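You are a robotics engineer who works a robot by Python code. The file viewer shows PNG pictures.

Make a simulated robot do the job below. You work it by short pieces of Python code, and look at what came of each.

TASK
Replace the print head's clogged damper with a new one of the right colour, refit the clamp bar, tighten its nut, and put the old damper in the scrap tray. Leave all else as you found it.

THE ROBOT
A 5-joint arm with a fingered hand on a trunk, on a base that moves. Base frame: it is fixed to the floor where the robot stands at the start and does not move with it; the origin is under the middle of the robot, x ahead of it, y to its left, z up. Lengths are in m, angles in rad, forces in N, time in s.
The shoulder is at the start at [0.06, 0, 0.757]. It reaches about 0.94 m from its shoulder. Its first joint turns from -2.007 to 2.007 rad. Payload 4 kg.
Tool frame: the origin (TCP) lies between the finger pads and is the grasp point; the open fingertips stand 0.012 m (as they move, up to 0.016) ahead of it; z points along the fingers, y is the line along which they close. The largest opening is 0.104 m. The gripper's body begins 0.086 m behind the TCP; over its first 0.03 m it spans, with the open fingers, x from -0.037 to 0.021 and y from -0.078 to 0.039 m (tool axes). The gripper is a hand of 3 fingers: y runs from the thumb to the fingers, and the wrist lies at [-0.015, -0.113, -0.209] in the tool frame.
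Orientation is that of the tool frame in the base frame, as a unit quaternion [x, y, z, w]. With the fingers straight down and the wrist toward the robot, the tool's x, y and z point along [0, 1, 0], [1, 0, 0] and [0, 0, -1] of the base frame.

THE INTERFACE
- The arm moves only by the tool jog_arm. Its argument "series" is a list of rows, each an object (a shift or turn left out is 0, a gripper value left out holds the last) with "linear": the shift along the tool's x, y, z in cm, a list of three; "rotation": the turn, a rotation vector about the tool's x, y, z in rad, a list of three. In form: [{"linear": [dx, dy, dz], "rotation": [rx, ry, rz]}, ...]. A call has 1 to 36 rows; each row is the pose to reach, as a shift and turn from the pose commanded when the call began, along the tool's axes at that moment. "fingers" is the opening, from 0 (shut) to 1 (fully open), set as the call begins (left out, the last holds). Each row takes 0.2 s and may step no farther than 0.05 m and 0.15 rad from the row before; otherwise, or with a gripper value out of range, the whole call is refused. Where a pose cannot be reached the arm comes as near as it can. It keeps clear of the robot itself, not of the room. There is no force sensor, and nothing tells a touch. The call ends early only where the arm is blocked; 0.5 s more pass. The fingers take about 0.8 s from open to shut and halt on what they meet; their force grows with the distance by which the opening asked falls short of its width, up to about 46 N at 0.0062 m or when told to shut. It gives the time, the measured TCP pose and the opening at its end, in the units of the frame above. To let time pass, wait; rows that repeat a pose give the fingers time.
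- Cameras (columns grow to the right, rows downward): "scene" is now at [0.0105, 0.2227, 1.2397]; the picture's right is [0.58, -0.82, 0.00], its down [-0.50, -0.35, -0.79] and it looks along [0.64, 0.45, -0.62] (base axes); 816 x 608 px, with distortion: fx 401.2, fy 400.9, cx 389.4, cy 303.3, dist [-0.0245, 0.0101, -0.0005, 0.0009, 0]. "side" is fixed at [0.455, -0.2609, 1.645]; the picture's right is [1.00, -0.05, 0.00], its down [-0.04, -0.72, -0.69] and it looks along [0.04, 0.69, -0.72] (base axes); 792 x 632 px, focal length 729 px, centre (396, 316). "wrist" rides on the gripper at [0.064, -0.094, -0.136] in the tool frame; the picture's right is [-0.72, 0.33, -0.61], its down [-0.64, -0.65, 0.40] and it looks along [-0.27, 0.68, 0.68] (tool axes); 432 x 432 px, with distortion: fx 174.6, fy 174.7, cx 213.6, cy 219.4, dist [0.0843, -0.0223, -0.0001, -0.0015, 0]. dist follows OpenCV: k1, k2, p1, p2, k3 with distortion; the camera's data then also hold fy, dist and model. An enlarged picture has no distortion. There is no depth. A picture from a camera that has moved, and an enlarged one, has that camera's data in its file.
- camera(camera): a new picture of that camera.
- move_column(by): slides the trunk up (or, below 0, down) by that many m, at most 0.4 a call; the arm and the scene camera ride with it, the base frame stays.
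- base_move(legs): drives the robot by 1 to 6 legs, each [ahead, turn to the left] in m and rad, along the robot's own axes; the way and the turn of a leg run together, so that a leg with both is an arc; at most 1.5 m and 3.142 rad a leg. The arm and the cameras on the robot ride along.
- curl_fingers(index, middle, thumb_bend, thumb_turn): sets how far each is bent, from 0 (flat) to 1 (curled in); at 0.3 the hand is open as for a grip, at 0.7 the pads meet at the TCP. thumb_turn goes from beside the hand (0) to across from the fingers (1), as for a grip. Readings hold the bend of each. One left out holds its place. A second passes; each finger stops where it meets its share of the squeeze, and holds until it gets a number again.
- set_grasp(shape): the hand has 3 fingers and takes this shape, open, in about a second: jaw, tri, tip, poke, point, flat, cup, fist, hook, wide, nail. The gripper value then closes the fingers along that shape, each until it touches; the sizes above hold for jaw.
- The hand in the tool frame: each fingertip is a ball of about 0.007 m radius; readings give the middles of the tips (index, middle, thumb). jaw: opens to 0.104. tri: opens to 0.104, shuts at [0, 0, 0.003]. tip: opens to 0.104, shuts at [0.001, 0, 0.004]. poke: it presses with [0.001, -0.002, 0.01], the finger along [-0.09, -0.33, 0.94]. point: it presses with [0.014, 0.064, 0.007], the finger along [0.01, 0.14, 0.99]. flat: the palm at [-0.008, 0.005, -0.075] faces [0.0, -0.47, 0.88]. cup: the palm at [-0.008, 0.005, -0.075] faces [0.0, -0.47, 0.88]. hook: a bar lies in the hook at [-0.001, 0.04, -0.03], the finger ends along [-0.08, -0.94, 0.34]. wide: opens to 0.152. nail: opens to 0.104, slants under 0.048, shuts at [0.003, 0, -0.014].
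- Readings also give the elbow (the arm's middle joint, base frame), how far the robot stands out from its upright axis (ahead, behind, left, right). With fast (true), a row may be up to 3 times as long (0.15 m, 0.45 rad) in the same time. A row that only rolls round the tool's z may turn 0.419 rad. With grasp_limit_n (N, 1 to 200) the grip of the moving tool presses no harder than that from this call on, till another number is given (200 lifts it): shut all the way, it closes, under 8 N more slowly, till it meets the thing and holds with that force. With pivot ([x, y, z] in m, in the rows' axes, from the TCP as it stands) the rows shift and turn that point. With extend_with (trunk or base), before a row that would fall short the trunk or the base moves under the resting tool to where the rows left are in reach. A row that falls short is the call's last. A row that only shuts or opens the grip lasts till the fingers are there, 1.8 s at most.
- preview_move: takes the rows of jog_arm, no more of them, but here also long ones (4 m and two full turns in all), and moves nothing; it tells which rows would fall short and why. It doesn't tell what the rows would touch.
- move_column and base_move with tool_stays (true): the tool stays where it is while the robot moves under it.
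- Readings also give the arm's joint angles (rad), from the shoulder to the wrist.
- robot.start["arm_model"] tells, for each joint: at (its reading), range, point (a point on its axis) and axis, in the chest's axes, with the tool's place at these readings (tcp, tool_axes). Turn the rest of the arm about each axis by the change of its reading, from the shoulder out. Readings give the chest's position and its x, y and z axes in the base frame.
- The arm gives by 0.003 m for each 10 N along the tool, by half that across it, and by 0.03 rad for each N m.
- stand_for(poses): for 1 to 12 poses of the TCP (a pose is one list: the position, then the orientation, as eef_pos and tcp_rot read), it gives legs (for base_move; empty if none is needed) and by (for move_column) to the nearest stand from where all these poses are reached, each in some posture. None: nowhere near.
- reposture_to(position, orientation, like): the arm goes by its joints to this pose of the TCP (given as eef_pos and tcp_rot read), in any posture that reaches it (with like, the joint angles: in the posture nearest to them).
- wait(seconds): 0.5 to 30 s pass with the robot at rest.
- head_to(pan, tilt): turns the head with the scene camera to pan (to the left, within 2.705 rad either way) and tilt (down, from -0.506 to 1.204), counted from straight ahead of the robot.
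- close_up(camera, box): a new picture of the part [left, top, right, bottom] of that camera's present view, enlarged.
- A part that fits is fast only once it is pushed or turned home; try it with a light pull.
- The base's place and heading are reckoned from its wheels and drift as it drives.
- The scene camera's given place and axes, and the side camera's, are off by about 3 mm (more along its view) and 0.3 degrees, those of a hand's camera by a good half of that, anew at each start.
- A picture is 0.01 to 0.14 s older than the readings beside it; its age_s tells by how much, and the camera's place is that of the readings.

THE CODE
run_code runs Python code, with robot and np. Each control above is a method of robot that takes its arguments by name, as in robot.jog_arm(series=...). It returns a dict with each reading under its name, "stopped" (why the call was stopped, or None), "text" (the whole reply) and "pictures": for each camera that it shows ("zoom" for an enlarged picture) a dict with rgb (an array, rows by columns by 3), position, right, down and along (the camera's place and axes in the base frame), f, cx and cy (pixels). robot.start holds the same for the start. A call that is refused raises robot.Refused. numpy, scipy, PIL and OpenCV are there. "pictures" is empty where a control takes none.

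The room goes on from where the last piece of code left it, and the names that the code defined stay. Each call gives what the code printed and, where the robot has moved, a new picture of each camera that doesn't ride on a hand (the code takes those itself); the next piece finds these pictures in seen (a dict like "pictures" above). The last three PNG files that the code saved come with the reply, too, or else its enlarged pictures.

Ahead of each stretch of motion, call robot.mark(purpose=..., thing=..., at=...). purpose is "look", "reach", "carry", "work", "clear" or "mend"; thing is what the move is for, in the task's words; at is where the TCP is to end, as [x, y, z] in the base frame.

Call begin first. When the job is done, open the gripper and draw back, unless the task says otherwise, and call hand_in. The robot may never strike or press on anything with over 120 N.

Request:
begin()

```text
The code runs in /workdir/runs/start0.
time_s: 0.0
eef_pos: [0.1743, 0.3768, 1.2068]
tcp_rot: [0.176, 0.952, 0.247, 0.025]
opening: 0.1034
shape: jaw
bend: [0.3, 0.3, 0.3, 0.97]
fingertips: [[0.0062, 0.0578, 0.0029], [-0.0111, 0.0594, 0.0043], [-0.0005, -0.0594, 0.0015]]
joint angles: [-1.234, -0.311, 0.0, 1.237, 0.0, 1.068, 0.044]
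elbow: [0.0343, -0.0665, 1.0909]
trunk travel left (down, up): [-0.27, 0.72]
robot x, y, heading: [0.0005, -0.0004, 0.005]
stands out: [0.286, 0.286, 0.439, 0.326]
chest position: [0.0008, 0.0012, 0.7558]
chest axes: [[1.0, 0.0, 0.0], [0.0, 1.0, -0.0001], [0.0, 0.0001, 1.0]]
head pan, tilt: [0.613, 0.663]
at 0 s; pictures: scene, side
```

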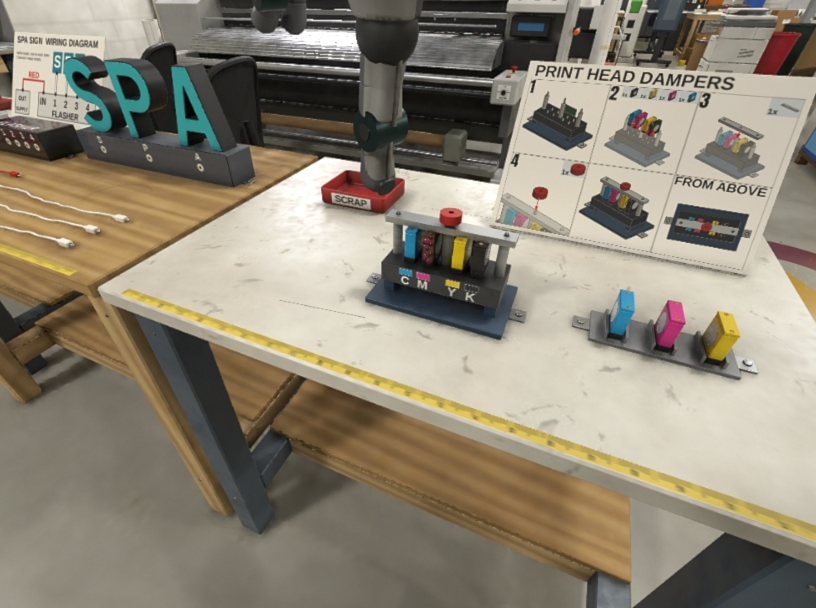

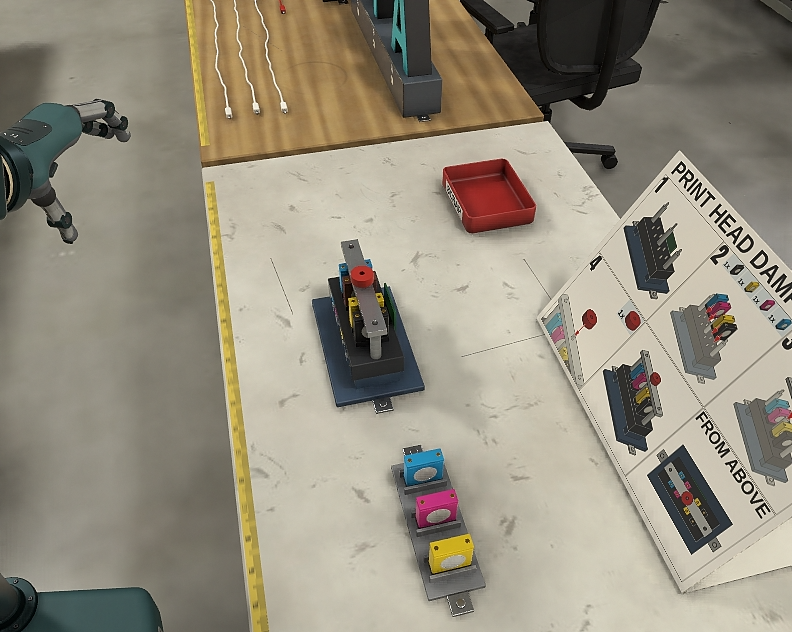

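```python
import json
from PIL import Image
print(robot.start.keys())
print(json.dumps(robot.start['arm_model'],indent=0,default=str))
for k,v in robot.start['pictures'].items():
    print(k,{a:b for a,b in v.items() if a!='rgb'})
r=robot.close_up(camera='scene',box=[480,50,816,290]); Image.fromarray(r['pictures']['zoom']['rgb']).save('a.png')
print({a:b for a,b in r['pictures']['zoom'].items() if a!='rgb'}, r['pictures']['zoom']['rgb'].shape)
r=robot.close_up(camera='scene',box=[355,195,535,345]); Image.fromarray(r['pictures']['zoom']['rgb']).save('b.png')
r=robot.close_up(camera='side',box=[280,225,470,425]); Image.fromarray(r['pictures']['zoom']['rgb']).save('c.png')
```

```text
dict_keys(['stopped', 'text', 'time_s', 'eef_pos', 'tcp_rot', 'opening', 'shape', 'bend', 'fingertips', 'joint angles', 'elbow', 'trunk travel left (down, up)', 'robot x, y, heading', 'stands out', 'chest position', 'chest axes', 'head pan, tilt', 'pictures', 'arm_model'])
{
"at": [
-1.23325,
-0.31137,
0.0,
1.23779,
0.0,
1.06762,
0.04346
],
"range": [
[
-1.95477,
1.95477
],
[
-0.31416,
2.70526
],
[
0.0,
0.0
],
[
0.03491,
2.56563
],
[
0.0,
0.0
],
[
-2.00713,
2.00713
],
[
-3.00197,
3.00197
]
],
"point": [
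[
0.06,
-0.0001,
-0.0999
],
[
0.06,
-0.0001,
0.0001
],
[
0.0497,
-0.0295,
0.097
],
[
0.0374,
-0.0647,
0.3346
],
[
0.06,
-0.0003,
0.4326
],
[
0.1238,
0.1816,
0.5775
],
[
0.1449,
0.2419,
0.5488
]
],
"axis": [
[
0.0,
0.0001,
-1.0
],
[
-0.9436,
0.3311,
0.0001
],
[
0.0,
0.0,
0.0
],
[
-0.9436,
0.3311,
0.0001
],
[
0.0,
0.0,
0.0
],
[
-0.9436,
0.3311,
0.0001
],
[
0.3019,
0.8604,
-0.4105
]
],
"slides": [
false,
false,
false,
false,
false,
false,
false
],
"tcp": [
0.1745,
0.3763,
0.4493
],
"tool_axes": [
[
-0.9368,
0.3476,
0.0396
],
[
0.3229,
0.8154,
0.4805
],
[
0.1347,
0.4629,
-0.8761
]
]
}
scene {'position': array([0.0105, 0.2227, 1.2397]), 'right': array([ 5.757e-01, -8.177e-01,  1.000e-04]), 'down': array([-0.5038, -0.3548, -0.7876]), 'along': array([ 0.644 ,  0.4534, -0.6162]), 'f': 401.2, 'cx': 389.4, 'cy': 303.3, 'fy': 400.9, 'dist': array([-0.0245,  0.0101, -0.0005,  0.0009,  0.    ]), 'model': 'radial', 'age_s': 0.037}
wrist {'position': array([0.0653, 0.258 , 1.2827]), 'right': array([ 0.697 , -0.267 ,  0.6655]), 'down': array([ 0.4435, -0.5686, -0.6927]), 'along': array([ 0.5634,  0.778 , -0.2779]), 'f': 174.6, 'cx': 213.6, 'cy': 219.4, 'fy': 174.7, 'dist': array([ 0.0843, -0.0223, -0.0001, -0.0015,  0.    ]), 'model': 'radial', 'age_s': 0.029}
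side {'position': array([ 0.455 , -0.2609,  1.645 ]), 'right': array([ 0.9985, -0.0541,  0.    ]), 'down': array([-0.0389, -0.7187, -0.6942]), 'along': array([ 0.0376,  0.6932, -0.7198]), 'f': 728.6, 'cx': 396.0, 'cy': 316.0, 'age_s': 0.117}
{'position': array([0.0105, 0.2227, 1.2397]), 'right': array([ 5.757e-01, -8.177e-01,  1.000e-04]), 'down': array([-0.5038, -0.3548, -0.7876]), 'along': array([ 0.644 ,  0.4534, -0.6162]), 'f': 959.9, 'cx': -217.0, 'cy': 625.0, 'age_s': 0.037} (606, 816, 3)
at 0 s; pictures: a.png, b.png, c.png
```

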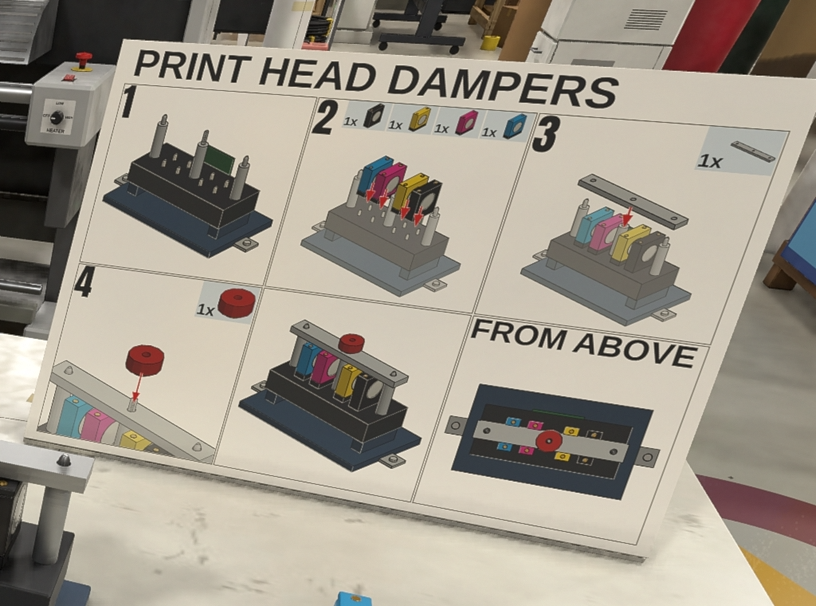

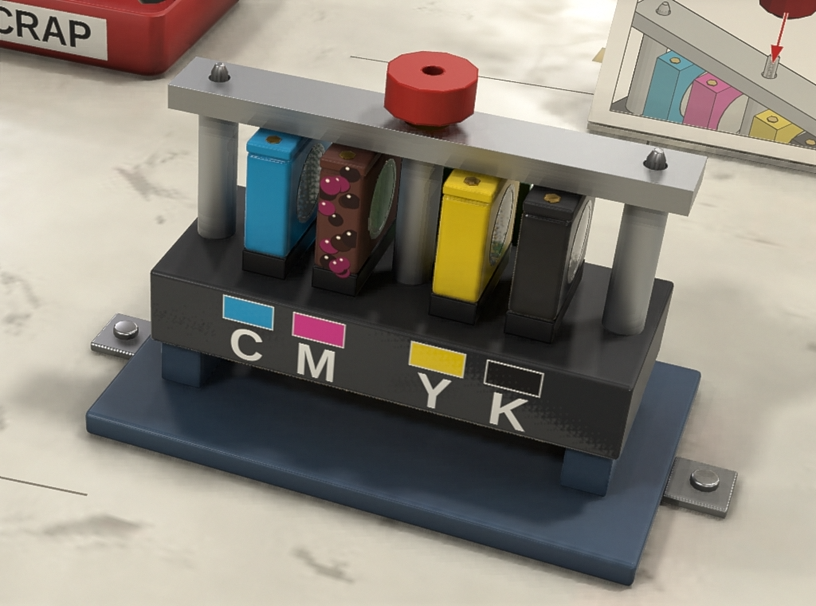

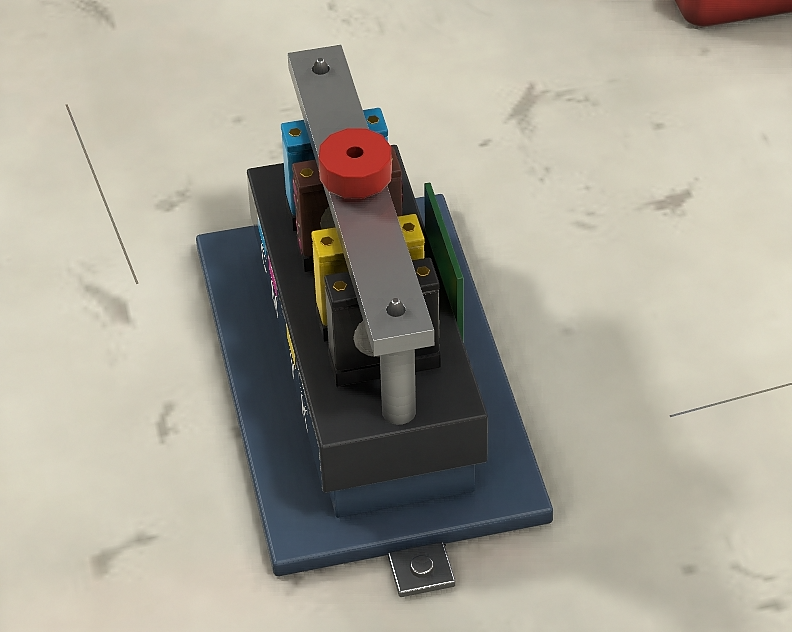

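```python
Z={}
def zoom(cam,box,name):
    r=robot.close_up(camera=cam,box=box); p=r['pictures']['zoom']; Z[name]=p
    Image.fromarray(p['rgb']).save(name+'.png'); return p
zoom('scene',[355,195,535,345],'sc_head'); zoom('side',[280,225,470,425],'sd_head')
zoom('scene',[565,265,765,400],'sc_sp')
zoom('side',[360,435,520,625],'sd_sp')
zoom('scene',[600,85,710,175],'card2')
```

```text
at 0 s; pictures: sc_sp.png, sd_sp.png, card2.png
```

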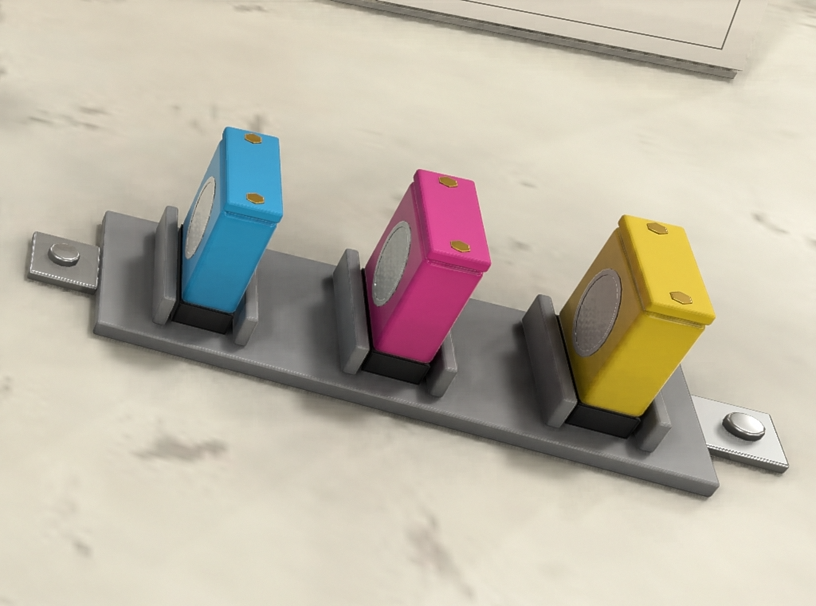

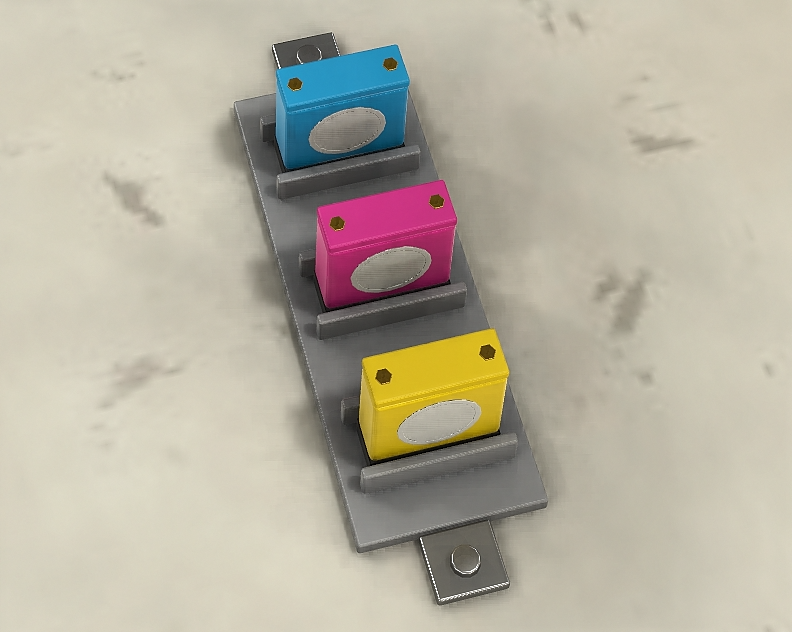

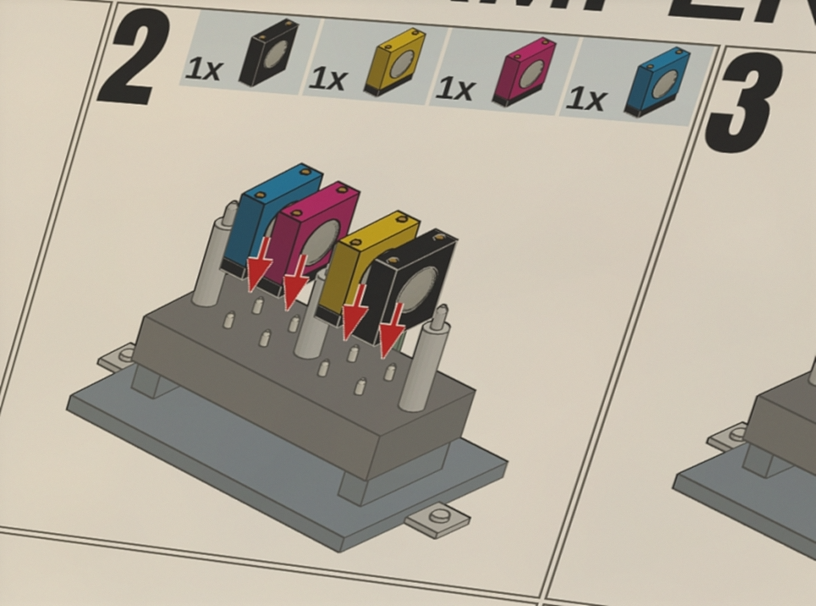

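```python
zoom('scene',[500,80,620,170],'card1')
zoom('scene',[490,150,660,250],'card4')
zoom('scene',[660,90,800,275],'card3')
```

```text
at 0 s; pictures: card1.png, card4.png, card3.png
```

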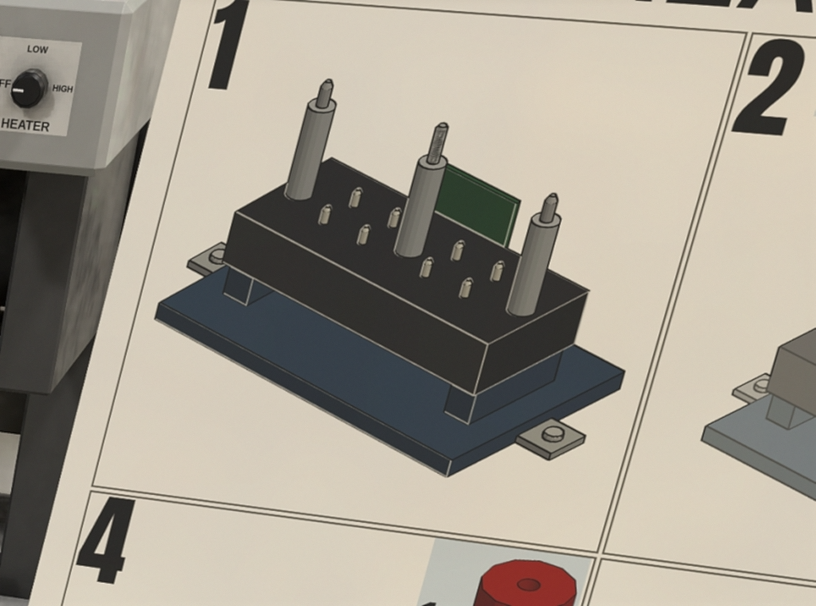

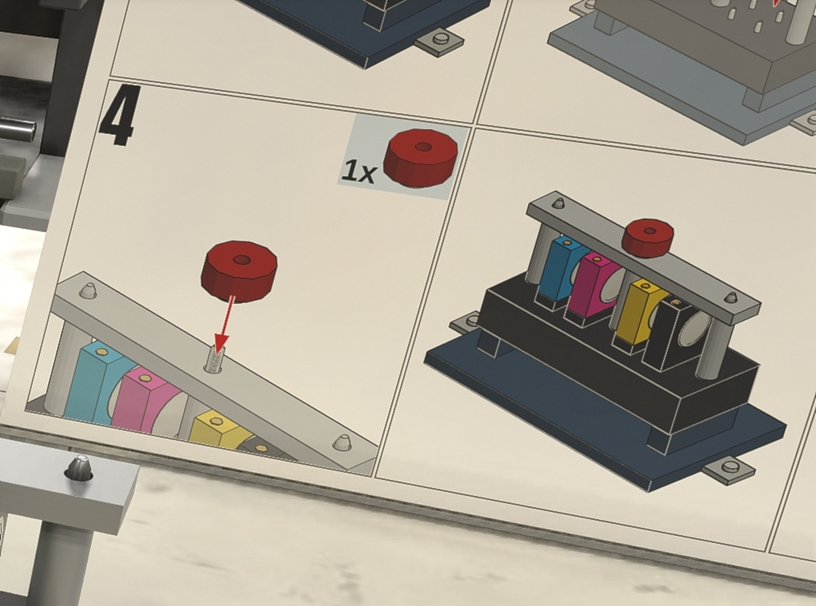

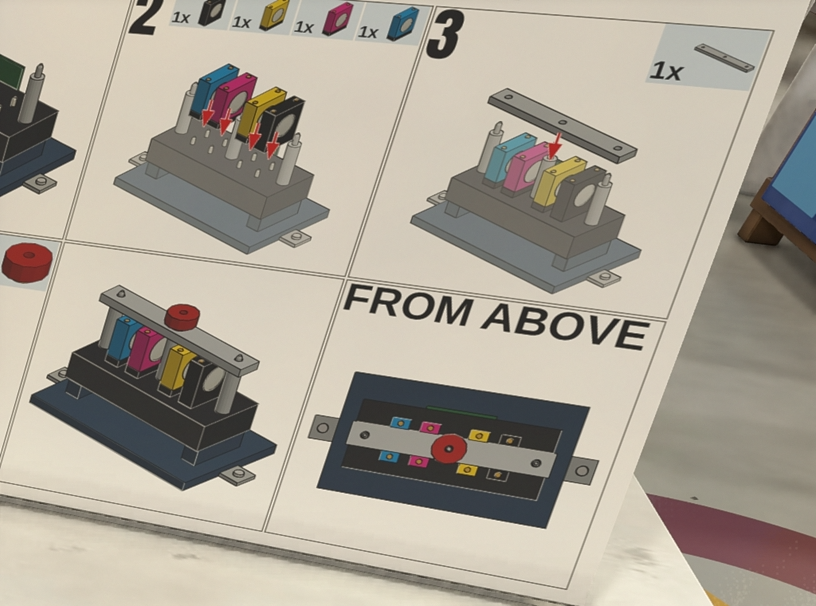

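```python
import cv2
from scipy.spatial.transform import Rotation as Rot
np.set_printoptions(precision=4,suppress=True)
def ray(p,u,v):
    if 'dist' in p and p.get('dist') is not None:
        K=np.array([[p['f'],0,p['cx']],[0,p.get('fy',p['f']),p['cy']],[0,0,1]])
        x,y=cv2.undistortPoints(np.array([[[u,v]]],float),K,np.array(p['dist']))[0,0]
    else:
        x=(u-p['cx'])/p['f']; y=(v-p['cy'])/p['f']
    d=x*np.array(p['right'])+y*np.array(p['down'])+np.array(p['along'])
    return np.array(p['position']),d/np.linalg.norm(d)
def tri(*obs):
    A=np.zeros((3,3));b=np.zeros(3);R=[]
    for p,u,v in obs:
        o,d=ray(p,u,v);M=np.eye(3)-np.outer(d,d);A+=M;b+=M@o;R.append((o,M))
    X=np.linalg.solve(A,b)
    return X,[round(float(np.linalg.norm(M@(X-o))),4) for o,M in R]
def proj(p,X):
    d=np.array(X)-p['position']; c=np.array([d@p['right'],d@p['down'],d@p['along']])
    if 'dist' in p and p.get('dist') is not None:
        K=np.array([[p['f'],0,p['cx']],[0,p.get('fy',p['f']),p['cy']],[0,0,1]])
        return cv2.projectPoints(c[None],np.zeros(3),np.zeros(3),K,np.array(p['dist']))[0][0,0]
    return np.array([p['cx']+p['f']*c[0]/c[2],p['cy']+p['f']*c[1]/c[2]])
def onz(p,u,v,z):
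    o,d=ray(p,u,v); return o+d*(z-o[2])/d[2]
a,b=Z['sc_head'],Z['sd_head']
pts={'nut hole':((433,70),(355,152)),'pinC tip':((219,64),(320,60)),'pinK tip':((657,149),(395,301)),
'cyan front screw':((271,139),(294,132)),'mag front':((347,156),(306,173)),'yel front':((478,181),(326,241)),'blk front':((553,198),(340,286)),
'bar K front top':((694,191),(372,340)),'bar K back top':((705,157),(433,331)),'bar C front top':((168,85),(288,53)),'bar C back':((198,58),(341,45)),
'body K front top':((631,388),(323,445)),'body C front top':((151,270),(248,168)),'body K back':((673,281),(486,415)),
'base K front':((633,568),(274,563)),'base C front':((87,413),(196,235)),'base K back':((700,371),(552,509)),'boltK':((705,477),(421,565))}
P={}
for k,(s,t) in pts.items():
    X,e=tri((a,*s),(b,*t));P[k]=X;print(k,X,e)
a,b=Z['sc_sp'],Z['sd_sp']
pts={'sp c front':((255,198),(294,84)),'sp c back':((253,139),(390,64)),'sp m front':((460,246),(337,223)),'sp m back':((448,181),(436,202)),'sp y front':((681,298),(383,376)),'sp y back':((657,229),(487,352)),
'boltR':((745,424),(465,558)),'boltL':((64,251),(309,53)),'plate front R':((718,484),(358,545))}
for k,(s,t) in pts.items():
    X,e=tri((a,*s),(b,*t));P[k]=X;print(k,X,e)
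zoom('scene',[310,160,420,230],'sc_tray');zoom('side',[430,145,550,245],'sd_tray')
zoom('scene',[410,195,490,255],'sc_nut');
```

```text
nut hole [0.4489 0.4318 1.0116] [0.0028, 0.0028]
pinC tip [0.4348 0.5048 0.9993] [0.0029, 0.0029]
pinK tip [0.4627 0.3593 0.9993] [0.003, 0.003]
cyan front screw [0.4228 0.4754 0.9848] [0.0031, 0.0031]
mag front [0.4278 0.4493 0.9846] [0.0028, 0.0028]
yel front [0.4358 0.4062 0.986 ] [0.0023, 0.0023]
blk front [0.4412 0.3823 0.9847] [0.0027, 0.0027]
bar K front top [0.4532 0.3429 0.9946] [0.0026, 0.0026]
bar K back top [0.477  0.348  0.9936] [0.0031, 0.0031]
bar C front top [0.4207 0.5162 0.9941] [0.0028, 0.0028]
bar C back [0.4439 0.5199 0.9943] [0.0027, 0.0027]
body K front top [0.4319 0.3431 0.933 ] [0.0026, 0.0026]
body C front top [0.3995 0.5087 0.9336] [0.003, 0.003]
body K back [0.4986 0.3555 0.9336] [0.003, 0.003]
base K front [0.4094 0.3236 0.8821] [0.0028, 0.0028]
base C front [0.3718 0.518  0.8834] [0.0031, 0.0031]
base K back [0.5264 0.3459 0.8825] [0.0031, 0.0031]
boltK [0.4702 0.3218 0.8797] [0.0033, 0.0033]
sp c front [0.4963 0.2012 0.9298] [0.0029, 0.0029]
sp c back [0.5301 0.2076 0.9293] [0.0028, 0.0028]
sp m front [0.507  0.147  0.9296] [0.0028, 0.0028]
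sp m back [0.5405 0.1533 0.9296] [0.0031, 0.0031]
sp y front [0.5173 0.0927 0.9295] [0.0028, 0.0028]
sp y back [0.5509 0.0992 0.9292] [0.0028, 0.0028]
boltR [0.5422 0.0547 0.8791] [0.0029, 0.0029]
boltL [0.5056 0.2463 0.8799] [0.0028, 0.0028]
plate front R [0.5087 0.061  0.8787] [0.0031, 0.0031]
at 0 s; pictures: sc_tray.png, sd_tray.png, sc_nut.png
```

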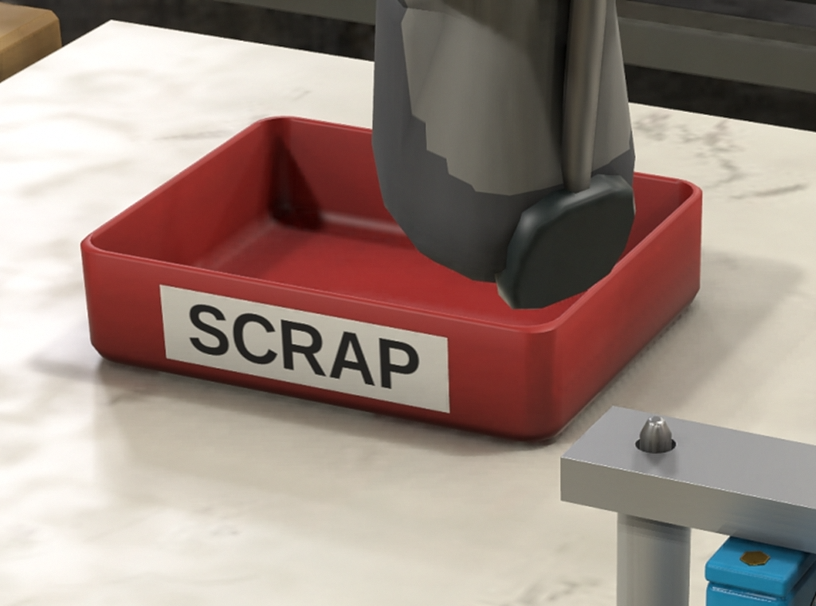

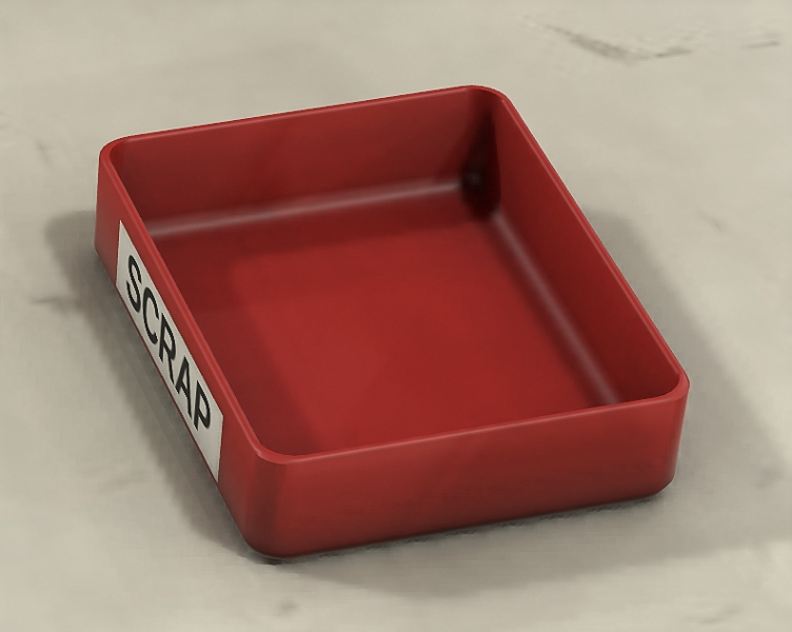

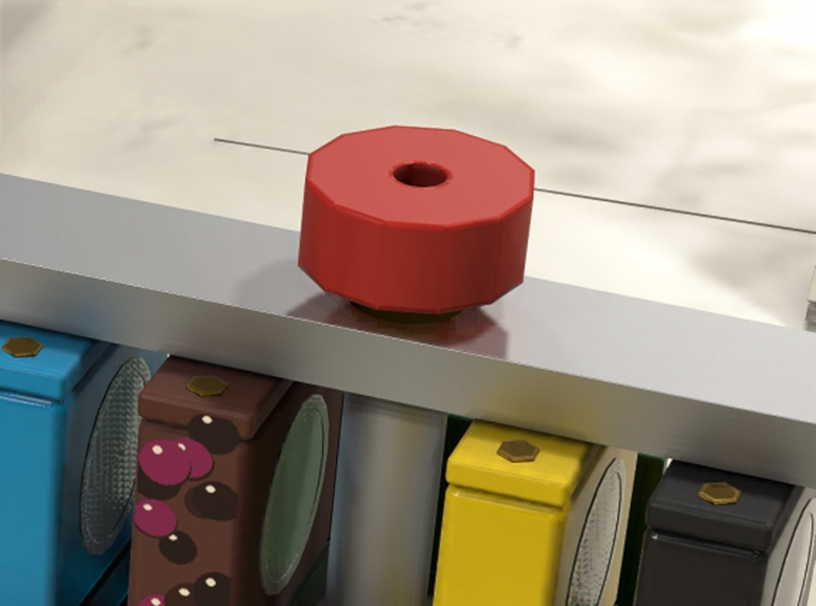

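```python
S0=robot.start['pictures']
Image.fromarray(S0['wrist']['rgb']).resize((864,864),Image.LANCZOS).save('w.png')
zoom('side',[0,80,160,260],'sd_hand')
zoom('side',[0,400,290,632],'sd_rob')
for uv in [(203,167),(225,400),(248,630),(547,122),(615,220),(538,320),(683,592)]:
    print(uv,onz(S0['side'],*uv,0.873))
a,b=Z['sc_tray'],Z['sd_tray']
for k,(s,t) in {'tray FL':((85,243),(105,148)),'tray FR':((548,328),(268,459)),'tray BR':((698,188),(686,389)),'tray BL':((275,118),(493,88)),'tray FR bottom':((548,438),(262,556))}.items():
    X,e=tri((a,*s),(b,*t));P[k]=X;print(k,X,e)
print(robot.start['text'])
```

```text
(203, 167) [0.1625 0.8807 0.873 ]
(225, 400) [0.2608 0.3405 0.873 ]
(248, 630) [0.3171 0.0379 0.873 ]
(547, 122) [0.8228 0.9994 0.873 ]
(615, 220) [0.8762 0.6872 0.873 ]
(538, 320) [0.7025 0.4632 0.873 ]
(683, 592) [0.7819 0.053  0.873 ]
tray FL [0.5964 0.8082 0.909 ] [0.0044, 0.0044]
tray FR [0.6245 0.6664 0.9096] [0.0034, 0.0034]
tray BR [0.7377 0.6927 0.9072] [0.0035, 0.0035]
tray BL [0.7089 0.8324 0.9076] [0.0039, 0.0039]
tray FR bottom [0.6255 0.6674 0.8768] [0.0035, 0.0035]
time_s: 0.0
eef_pos: [0.1743, 0.3768, 1.2068]
tcp_rot: [0.176, 0.952, 0.247, 0.025]
opening: 0.1034
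shape: jaw
bend: [0.3, 0.3, 0.3, 0.97]
fingertips: [[0.0062, 0.0578, 0.0029], [-0.0111, 0.0594, 0.0043], [-0.0005, -0.0594, 0.0015]]
joint angles: [-1.234, -0.311, 0.0, 1.237, 0.0, 1.068, 0.044]
elbow: [0.0343, -0.0665, 1.0909]
trunk travel left (down, up): [-0.27, 0.72]
robot x, y, heading: [0.0005, -0.0004, 0.005]
stands out: [0.286, 0.286, 0.439, 0.326]
chest position: [0.0008, 0.0012, 0.7558]
chest axes: [[1.0, 0.0, 0.0], [0.0, 1.0, -0.0001], [0.0, 0.0001, 1.0]]
head pan, tilt: [0.613, 0.663]
at 0 s; pictures: w.png, sd_hand.png, sd_rob.png
```

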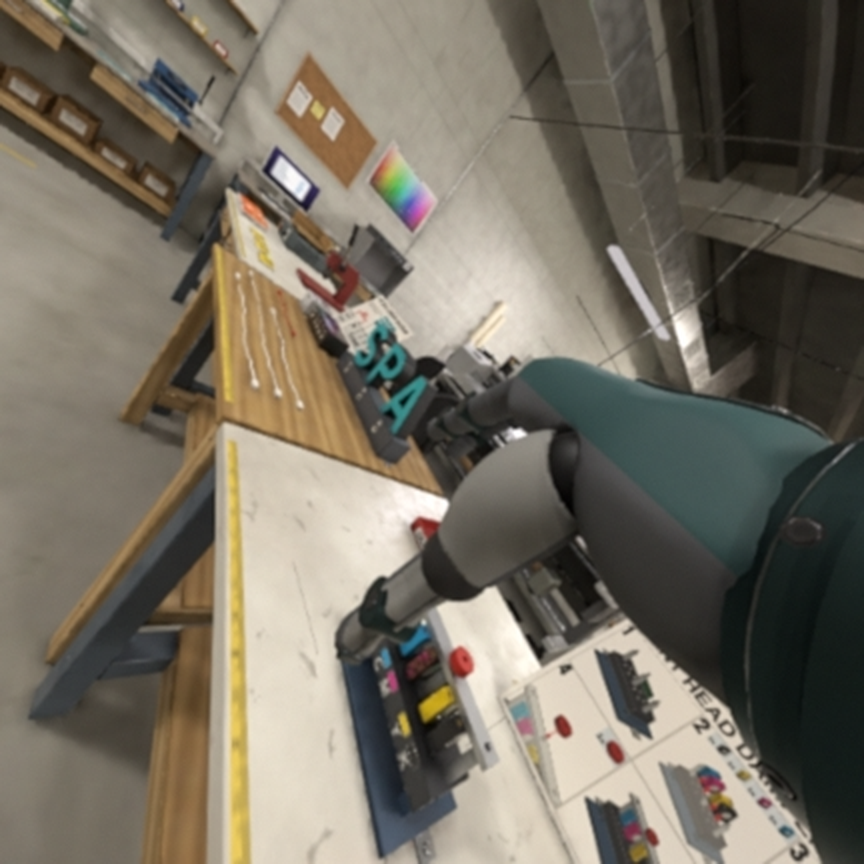

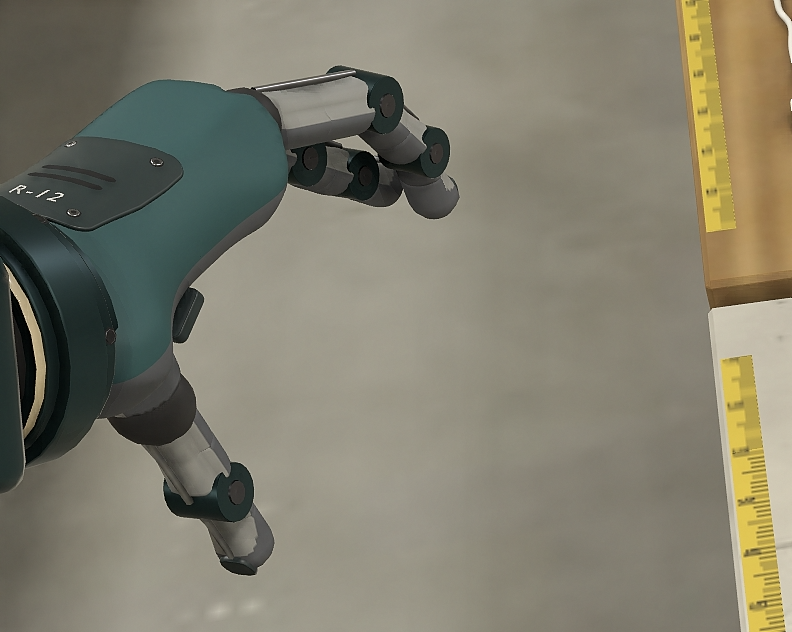

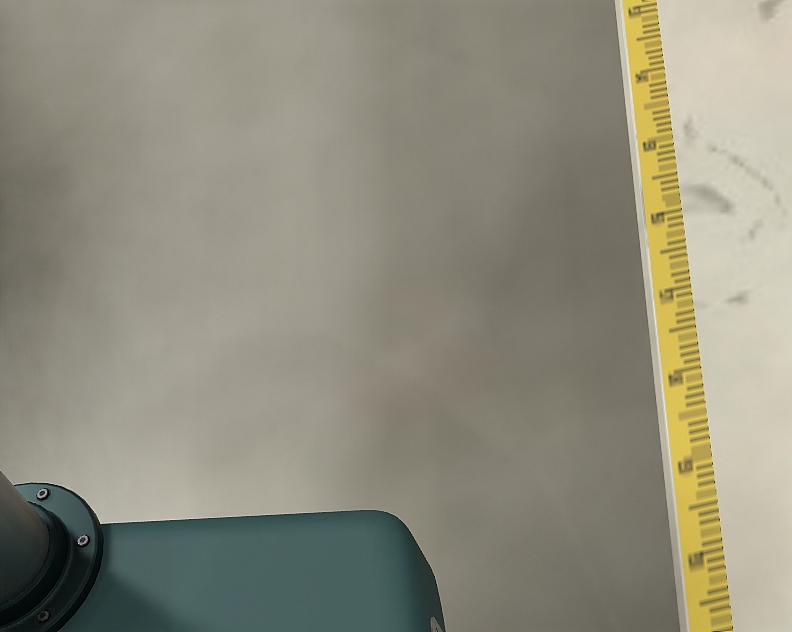

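```python
am=robot.start['arm_model']
q0=np.array(am['at']); AX=np.array(am['axis']); PT=np.array(am['point']); RNG=np.array(am['range'])
R0=np.array(am['tool_axes']).T; T0=np.array(am['tcp'])
U,_,Vt=np.linalg.svd(R0); R0=U@Vt
act=[0,1,3,5,6]
def fk_chest(q,full=False):
    R=np.eye(3);t=np.zeros(3);pts={}
    for i in act:
        a=AX[i]/np.linalg.norm(AX[i]); Ri=Rot.from_rotvec(a*(q[i]-q0[i])).as_matrix()
        pts[i]=R@PT[i]+t
        t=R@(PT[i]-Ri@PT[i])+t; R=R@Ri
    if full: return R@T0+t,R@R0,pts
    return R@T0+t,R@R0
p,R,pts=fk_chest(np.zeros(7),True); print(p,R,pts)
J7=R0.T@AX[6]; print('J7 in tool',J7, 'J7 pt in tool',R0.T@(PT[6]-T0),'wrist',R0.T@(PT[5]-T0))
sc=S0['scene']
e1=np.array([np.cos(np.radians(10.7)),np.sin(np.radians(10.7)),0]); e2=np.array([-e1[1],e1[0],0])
for n,uv,z in [('legL foot',(256,532),0),('legL foot2',(272,520),0),('edge',(100,290),.873),('edge',(816,545),.873),('shelf',(290,440),.25),('shelf',(630,580),.25),('shelf',(290,440),.2),('shelf',(630,580),.2),('legR',(590,575),.25)]:
    X=onz(sc,*uv,z); print(n,X,X@e1,X@e2)
for k,X in P.items(): print(k,round(X@e1,4),round(X@e2,4),round(X[2],4))
print(robot.stand_for(poses=[[0.449,0.432,1.005]+list(Rot.from_matrix(np.array([e2,e1,[0,0,-1]]).T).as_quat())])['text'])
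```

```text
[0.0953 0.0148 0.9295] [[ 0.     -0.7987  0.6017]
 [ 1.     -0.0001 -0.0002]
 [ 0.0002  0.6017  0.7987]] {0: array([ 0.06  , -0.0001, -0.0999]), 1: array([ 0.06  , -0.0001,  0.0001]), 3: array([ 0.0974, -0.0002,  0.3395]), 5: array([ 0.06  , -0.0002,  0.6941]), 6: array([ 0.0599, -0.0002,  0.7641])}
J7 in tool [-0.      0.6018  0.7986] J7 pt in tool [-0.015  -0.0713 -0.1534] wrist [-0.0151 -0.1135 -0.2093]
legL foot [0.1958 0.8295 0.    ] 0.3463664862808963 0.7786922645260625
legL foot2 [0.2462 0.8171 0.    ] 0.3936785800651305 0.7572058678739627
edge [0.1599 0.8829 0.873 ] 0.3210390484761008 0.8378488496261733
edge [0.3296 0.0079 0.873 ] 0.3253521064845515 -0.05341210837532144
shelf [0.3767 0.8208 0.25  ] 0.5225538299315635 0.7365606463709304
shelf [ 0.5538 -0.0242  0.25  ] 0.5396823126175412 -0.12658887151726833
shelf [0.3952 0.851  0.2   ] 0.5463432833175131 0.7628151818888761
shelf [ 0.5812 -0.0367  0.2   ] 0.5643371031099865 -0.14394096012219829
legR [0.5146 0.0486 0.25  ] 0.5146278804743183 -0.047820465454745255
nut hole 0.5213 0.3409 1.0116
pinC tip 0.5209 0.4153 0.9993
pinK tip 0.5214 0.2671 0.9993
cyan front screw 0.5037 0.3887 0.9848
mag front 0.5038 0.362 0.9846
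yel front 0.5037 0.3182 0.986
blk front 0.5045 0.2937 0.9847
bar K front top 0.509 0.2528 0.9946
bar K back top 0.5333 0.2534 0.9936
bar C front top 0.5092 0.4291 0.9941
bar C back 0.5327 0.4285 0.9943
body K front top 0.4881 0.257 0.933
body C front top 0.487 0.4257 0.9336
body K back 0.5559 0.2568 0.9336
base K front 0.4624 0.242 0.8821
base C front 0.4615 0.44 0.8834
base K back 0.5815 0.2421 0.8825
boltK 0.5218 0.2289 0.8797
sp c front 0.5251 0.1055 0.9298
sp c back 0.5595 0.1056 0.9293
sp m front 0.5255 0.0503 0.9296
sp m back 0.5596 0.0503 0.9296
sp y front 0.5256 -0.0049 0.9295
sp y back 0.5598 -0.0048 0.9292
boltR 0.5429 -0.047 0.8791
boltL 0.5425 0.1481 0.8799
plate front R 0.5112 -0.0345 0.8787
tray FL 0.7361 0.6834 0.909
tray FR 0.7374 0.5388 0.9096
tray BR 0.8535 0.5437 0.9072
tray BL 0.8511 0.6863 0.9076
tray FR bottom 0.7386 0.5397 0.8768
legs: [[0.0, -0.927], [-0.375, 0.0], [0.0, 0.927]]
by: 0.3
at 0 s; pictures: scene, side
```

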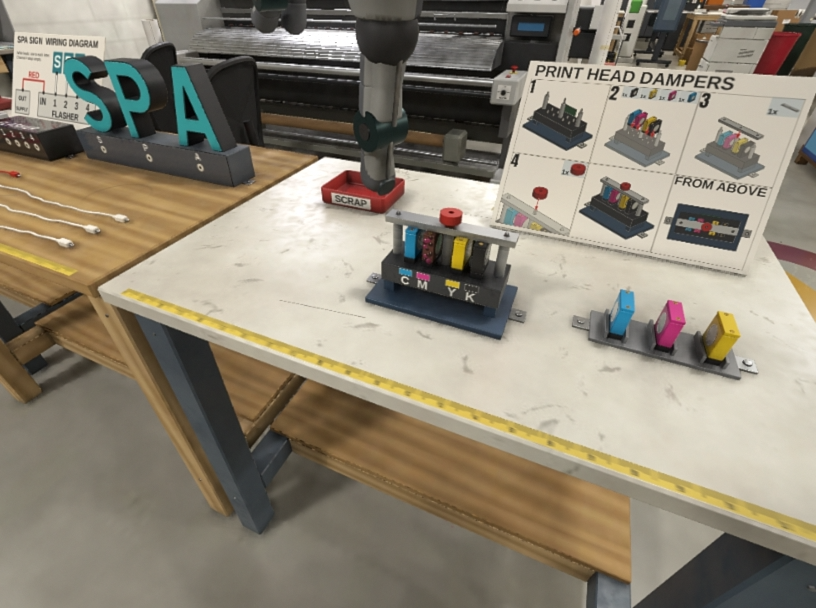

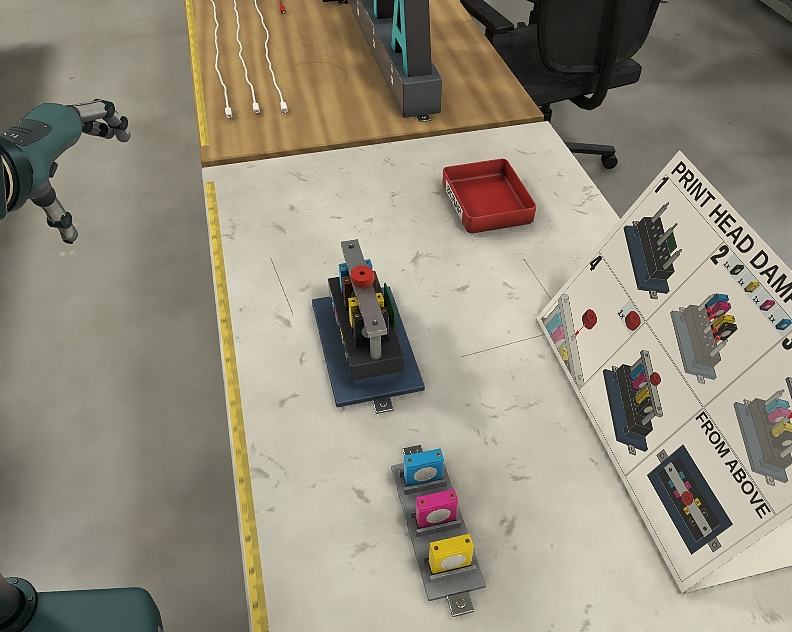

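```python
robot.mark(purpose='look',thing='floor and table leg beside the base',at=[0.1743,0.3768,1.2068])
r=robot.head_to(pan=-0.3,tilt=1.2); print(r['text'])
```

```text
time_s: 1.6
eef_pos: [0.1743, 0.3768, 1.2068]
tcp_rot: [0.176, 0.952, 0.247, 0.025]
opening: 0.1034
shape: jaw
bend: [0.3, 0.3, 0.3, 0.97]
fingertips: [[0.0062, 0.0578, 0.0029], [-0.0111, 0.0594, 0.0043], [-0.0005, -0.0594, 0.0015]]
joint angles: [-1.234, -0.311, 0.0, 1.237, 0.0, 1.068, 0.044]
elbow: [0.0343, -0.0665, 1.0909]
trunk travel left (down, up): [-0.27, 0.72]
robot x, y, heading: [0.0005, -0.0004, 0.005]
stands out: [0.286, 0.286, 0.439, 0.326]
chest position: [0.0008, 0.0012, 0.7558]
chest axes: [[1.0, 0.0, 0.0], [0.0, 1.0, -0.0001], [0.0, 0.0001, 1.0]]
head pan, tilt: [-0.3, 1.199]
at 2 s; pictures: scene, side
```

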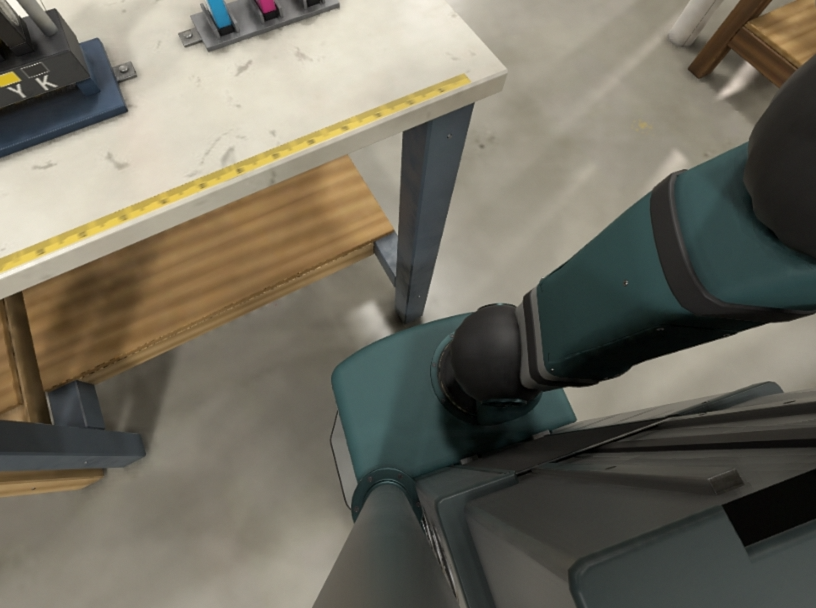

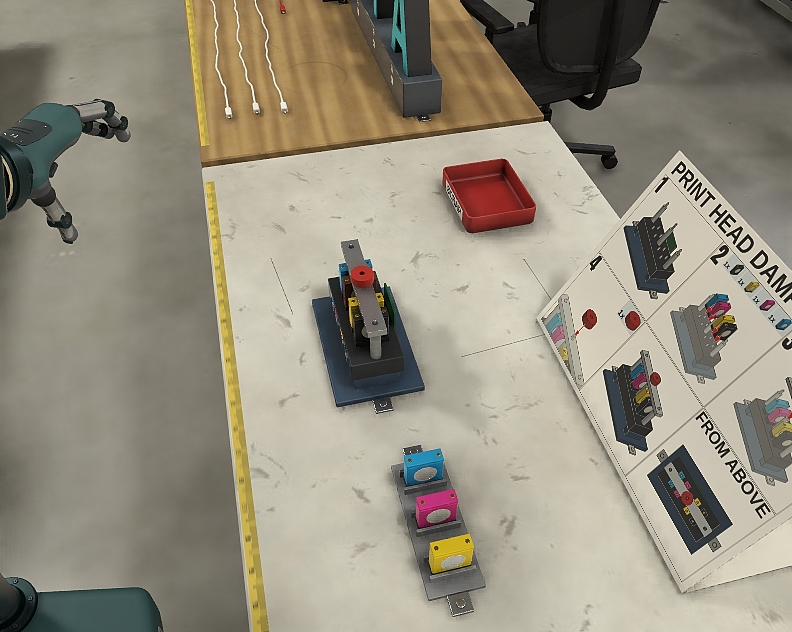

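```python
sc=seen['scene']; SC1=sc
print({k:v for k,v in sc.items() if k!='rgb'})
def uvz(X): return np.array([X@e1,X@e2,X[2]])
def W(u,v,z): return e1*u+e2*v+np.array([0,0,z])
for n,uv,z in [('leg foot',(400,321),0),('leg foot',(420,320),0),('base',(331,440),.36),('base',(335,412),.36),('base',(348,500),.36),('base',(331,440),.2),('plat',(334,372),.66),('plat',(470,314),.66),('plat',(577,420),.66),('mast',(385,500),.66),('corner',(507,70),.873),('legL',(143,445),0),('col',(780,385),.9),('col',(780,385),1.1)]:
    X=onz(sc,*uv,z); print(n,X,uvz(X),np.hypot(*X[:2]))
b=Z['sd_head']
for uv in [(428,184),(460,278),(462,338)]:
    o,d=ray(b,*uv); print([uvz(o+d*(z-o[2])/d[2]) for z in (0.933,0.95,0.96,0.97)])
def ik(p,R,chest,H,qi=None,wr=0.3):
    from scipy.optimize import least_squares
    Rz=Rot.from_euler('z',H).as_matrix()
    def f(x):
        q=np.zeros(7);q[act]=x
        pp,RR=fk_chest(q); pp=Rz@pp+chest; RR=Rz@RR
        return np.r_[pp-p,wr*Rot.from_matrix(RR@R.T).as_rotvec()]
    d=Rz.T@(p-chest)-[0.06,0,0]
    x0=np.array([-np.arctan2(d[1],d[0]),0.3,1.2,0.8,0]) if qi is None else qi
    s=least_squares(f,x0)
    return s.x,np.linalg.norm(s.fun)
Rdown=np.array([e2,e1,[0,0,-1]]).T
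H=np.radians(10.7+30)
for us in (0.02,0.05):
  for zs in (0.85,0.92,1.0):
    ch=W(us,0.347,zs)-0.06*np.array([np.cos(H),np.sin(H),0])
    print(us,zs)
    for n,p,R in [('nut',W(.521,.362,1.005),Rdown),('nutJ7',W(.521,.362,1.005),Rdown@Rot.from_euler('x',np.radians(-37)).as_matrix()),('park',W(.40,.362,.88),Rdown),('up',W(.40,.362,1.06),Rdown)]:
        q,e=ik(p,R,ch,H); print('  ',n,np.degrees(q).round(0),round(e,4),(R@J7).round(2))
```

```text
{'position': array([-0.0066,  0.1564,  1.2007]), 'right': array([-0.2959, -0.9552,  0.0001]), 'down': array([-0.89  ,  0.2757, -0.3632]), 'along': array([ 0.3469, -0.1076, -0.9317]), 'f': 401.2, 'cx': 389.4, 'cy': 303.3, 'fy': 400.9, 'dist': array([-0.0245,  0.0101, -0.0005,  0.0009,  0.    ]), 'model': 'radial', 'age_s': 0.043}
leg foot [0.3732 0.0035 0.    ] [ 0.3674 -0.0658  0.    ] 0.3732187273991181
leg foot [ 0.3577 -0.0579  0.    ] [ 0.3407 -0.1233  0.    ] 0.36232398861125514
base [0.0614 0.2571 0.36  ] [0.1081 0.2412 0.36  ] 0.2643289024667782
base [0.1118 0.2358 0.36  ] [0.1537 0.2109 0.36  ] 0.26096351763881037
base [-0.0534  0.2532  0.36  ] [-0.0055  0.2587  0.36  ] 0.2587962124654236
base [0.0744 0.2763 0.2   ] [0.1244 0.2576 0.2   ] 0.28609293436824745
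plat [0.1213 0.1955 0.66  ] [0.1554 0.1696 0.66  ] 0.23004760026722323
plat [ 0.1448 -0.0114  0.66  ] [ 0.1402 -0.0381  0.66  ] 0.14527588182630846
plat [-0.0342 -0.0915  0.66  ] [-0.0506 -0.0835  0.66  ] 0.09766788444002553
mast [-0.05    0.1755  0.66  ] [-0.0165  0.1817  0.66  ] 0.1824830255145294
corner [ 0.3496 -0.0948  0.873 ] [ 0.3259 -0.158   0.873 ] 0.3622256935550779
legL [0.2336 0.8179 0.    ] [0.3814 0.7603 0.    ] 0.8505902729707037
col [-0.0451 -0.1398  0.9   ] [-0.0703 -0.129   0.9   ] 0.14690850621320578
col [-0.0195  0.0572  1.1   ] [-0.0085  0.0598  1.1   ] 0.06043035957577318
[array([0.5629, 0.3925, 0.933 ]), array([0.559, 0.375, 0.95 ]), array([0.5567, 0.3647, 0.96  ]), array([0.5544, 0.3544, 0.97  ])]
[array([0.5629, 0.3319, 0.933 ]), array([0.5589, 0.3158, 0.95  ]), array([0.5566, 0.3063, 0.96  ]), array([0.5543, 0.2969, 0.97  ])]
[array([0.5553, 0.2975, 0.933 ]), array([0.5516, 0.2822, 0.95  ]), array([0.5494, 0.2732, 0.96  ]), array([0.5472, 0.2643, 0.97  ])]
0.02 0.85
   nut [30. -1. 93. 51.  0.] 0.0 [ 0.59  0.11 -0.8 ]
   nutJ7 [ 30. -17. 126.  -3.  -0.] 0.0 [ 0.94  0.18 -0.28]
   park [ 30. -19. 131.  32.  -0.] 0.0 [ 0.59  0.11 -0.8 ]
   up [ 30. -20. 102.  61.   0.] 0.0 [ 0.59  0.11 -0.8 ]
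0.02 0.92
   nut [ 30.  -1. 104.  40.  -0.] 0.0 [ 0.59  0.11 -0.8 ]
   nutJ7 [ 30. -12. 134. -16.  -0.] 0.0 [ 0.94  0.18 -0.28]
   park [ 30. -14. 139.  19.  -0.] 0.0 [ 0.59  0.11 -0.8 ]
   up [ 30. -21. 114.  50.  -0.] 0.0 [ 0.59  0.11 -0.8 ]
0.02 1.0
   nut [ 30.   3. 114.  27.  -0.] 0.0 [ 0.59  0.11 -0.8 ]
   nutJ7 [ 30.  -3. 141. -32.  -0.] 0.0 [ 0.94  0.18 -0.28]
   park [ 30.  -4. 145.   2.  -0.] 0.0 [ 0.59  0.11 -0.8 ]
   up [ 30. -21. 127.  37.  -0.] 0.0 [ 0.59  0.11 -0.8 ]
0.05 0.85
   nut [30. -6. 98. 51.  0.] 0.0 [ 0.59  0.11 -0.8 ]
   nutJ7 [ 30. -22. 130.  -2.  -0.] 0.0 [ 0.94  0.18 -0.28]
   park [ 30. -25. 135.  33.  -0.] 0.0 [ 0.59  0.11 -0.8 ]
   up [ 30. -25. 105.  62.   0.] 0.0 [ 0.59  0.11 -0.8 ]
0.05 0.92
   nut [ 30.  -6. 109.  39.  -0.] 0.0 [ 0.59  0.11 -0.8 ]
   nutJ7 [ 30. -18. 139. -15.  -0.] 0.0 [ 0.94  0.18 -0.28]
   park [ 30. -20. 143.  20.  -0.] 0.0 [ 0.59  0.11 -0.8 ]
   up [ 30. -27. 118.  52.  -0.] 0.0 [ 0.59  0.11 -0.8 ]
0.05 1.0
   nut [ 30.  -2. 119.  26.  -0.] 0.0 [ 0.59  0.11 -0.8 ]
   nutJ7 [ 30.  -8. 146. -32.  -0.] 0.0 [ 0.94  0.18 -0.28]
   park [ 30.  -9. 150.   2.  -0.] 0.0 [ 0.59  0.11 -0.8 ]
   up [ 30. -26. 131.  39.  -0.] 0.0 [ 0.59  0.11 -0.8 ]
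at 2 s; pictures: none, as the robot has not moved
```

```python
phi=np.radians(10.9); e1=np.array([np.cos(phi),np.sin(phi),0]); e2=np.array([-e1[1],e1[0],0])
Rdown=np.array([e2,e1,[0,0,-1]]).T
robot.mark(purpose='reach',thing='clamp bar nut',at=[0.27,0.36,1.42])
r=robot.base_move(legs=[[0,-1.206],[-0.41,0]]); print(r['stopped'],r['robot x, y, heading'])
r=robot.move_column(by=0.22); print(r['stopped'])
r=robot.head_to(pan=1.12,tilt=0.85); print(r['text'])
ch=np.array(r['chest position']); ax=np.array(r['chest axes'])
print('shoulder',uvz(ch+0.06*ax[0]))
for k,X in P.items(): print(k,uvz(X))
```

```text
None [-0.1426, 0.3807, -1.204]
None
time_s: 12.3
eef_pos: [0.2698, 0.3537, 1.4258]
tcp_rot: [0.684, 0.686, 0.19, 0.161]
opening: 0.1034
shape: jaw
bend: [0.3, 0.3, 0.3, 0.97]
fingertips: [[0.0062, 0.0578, 0.0029], [-0.0111, 0.0594, 0.0043], [-0.0005, -0.0594, 0.0015]]
joint angles: [-1.232, -0.307, 0.0, 1.227, 0.0, 1.073, 0.044]
elbow: [-0.1855, 0.323, 1.3129]
trunk travel left (down, up): [-0.49, 0.5]
robot x, y, heading: [-0.1425, 0.3805, -1.204]
stands out: [0.286, 0.286, 0.439, 0.326]
chest position: [-0.1446, 0.3806, 0.9751]
chest axes: [[0.3609, -0.9326, 0.0], [0.9326, 0.3609, -0.0001], [0.0001, 0.0001, 1.0]]
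head pan, tilt: [1.119, 0.848]
shoulder [-0.0593  0.342   0.9751]
nut hole [0.5224 0.3391 1.0116]
pinC tip [0.5224 0.4135 0.9993]
pinK tip [0.5223 0.2653 0.9993]
cyan front screw [0.5051 0.3869 0.9848]
mag front [0.5051 0.3603 0.9846]
yel front [0.5048 0.3164 0.986 ]
blk front [0.5055 0.292  0.9847]
bar K front top [0.5099 0.251  0.9946]
bar K back top [0.5342 0.2516 0.9936]
bar C front top [0.5107 0.4273 0.9941]
bar C back [0.5342 0.4266 0.9943]
body K front top [0.489  0.2552 0.933 ]
body C front top [0.4885 0.424  0.9336]
body K back [0.5568 0.2548 0.9336]
base K front [0.4632 0.2404 0.8821]
base C front [0.463  0.4384 0.8834]
base K back [0.5823 0.2401 0.8825]
boltK [0.5226 0.2271 0.8797]
sp c front [0.5254 0.1037 0.9298]
sp c back [0.5598 0.1036 0.9293]
sp m front [0.5257 0.0485 0.9296]
sp m back [0.5598 0.0483 0.9296]
sp y front [ 0.5255 -0.0068  0.9295]
sp y back [ 0.5598 -0.0068  0.9292]
boltR [ 0.5428 -0.0488  0.8791]
boltL [0.543  0.1462 0.8799]
plate front R [ 0.511  -0.0363  0.8787]
tray FL [0.7385 0.6808 0.909 ]
tray FR [0.7393 0.5363 0.9096]
tray BR [0.8554 0.5407 0.9072]
tray BL [0.8535 0.6833 0.9076]
tray FR bottom [0.7405 0.5371 0.8768]
at 12 s; pictures: scene, side
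```

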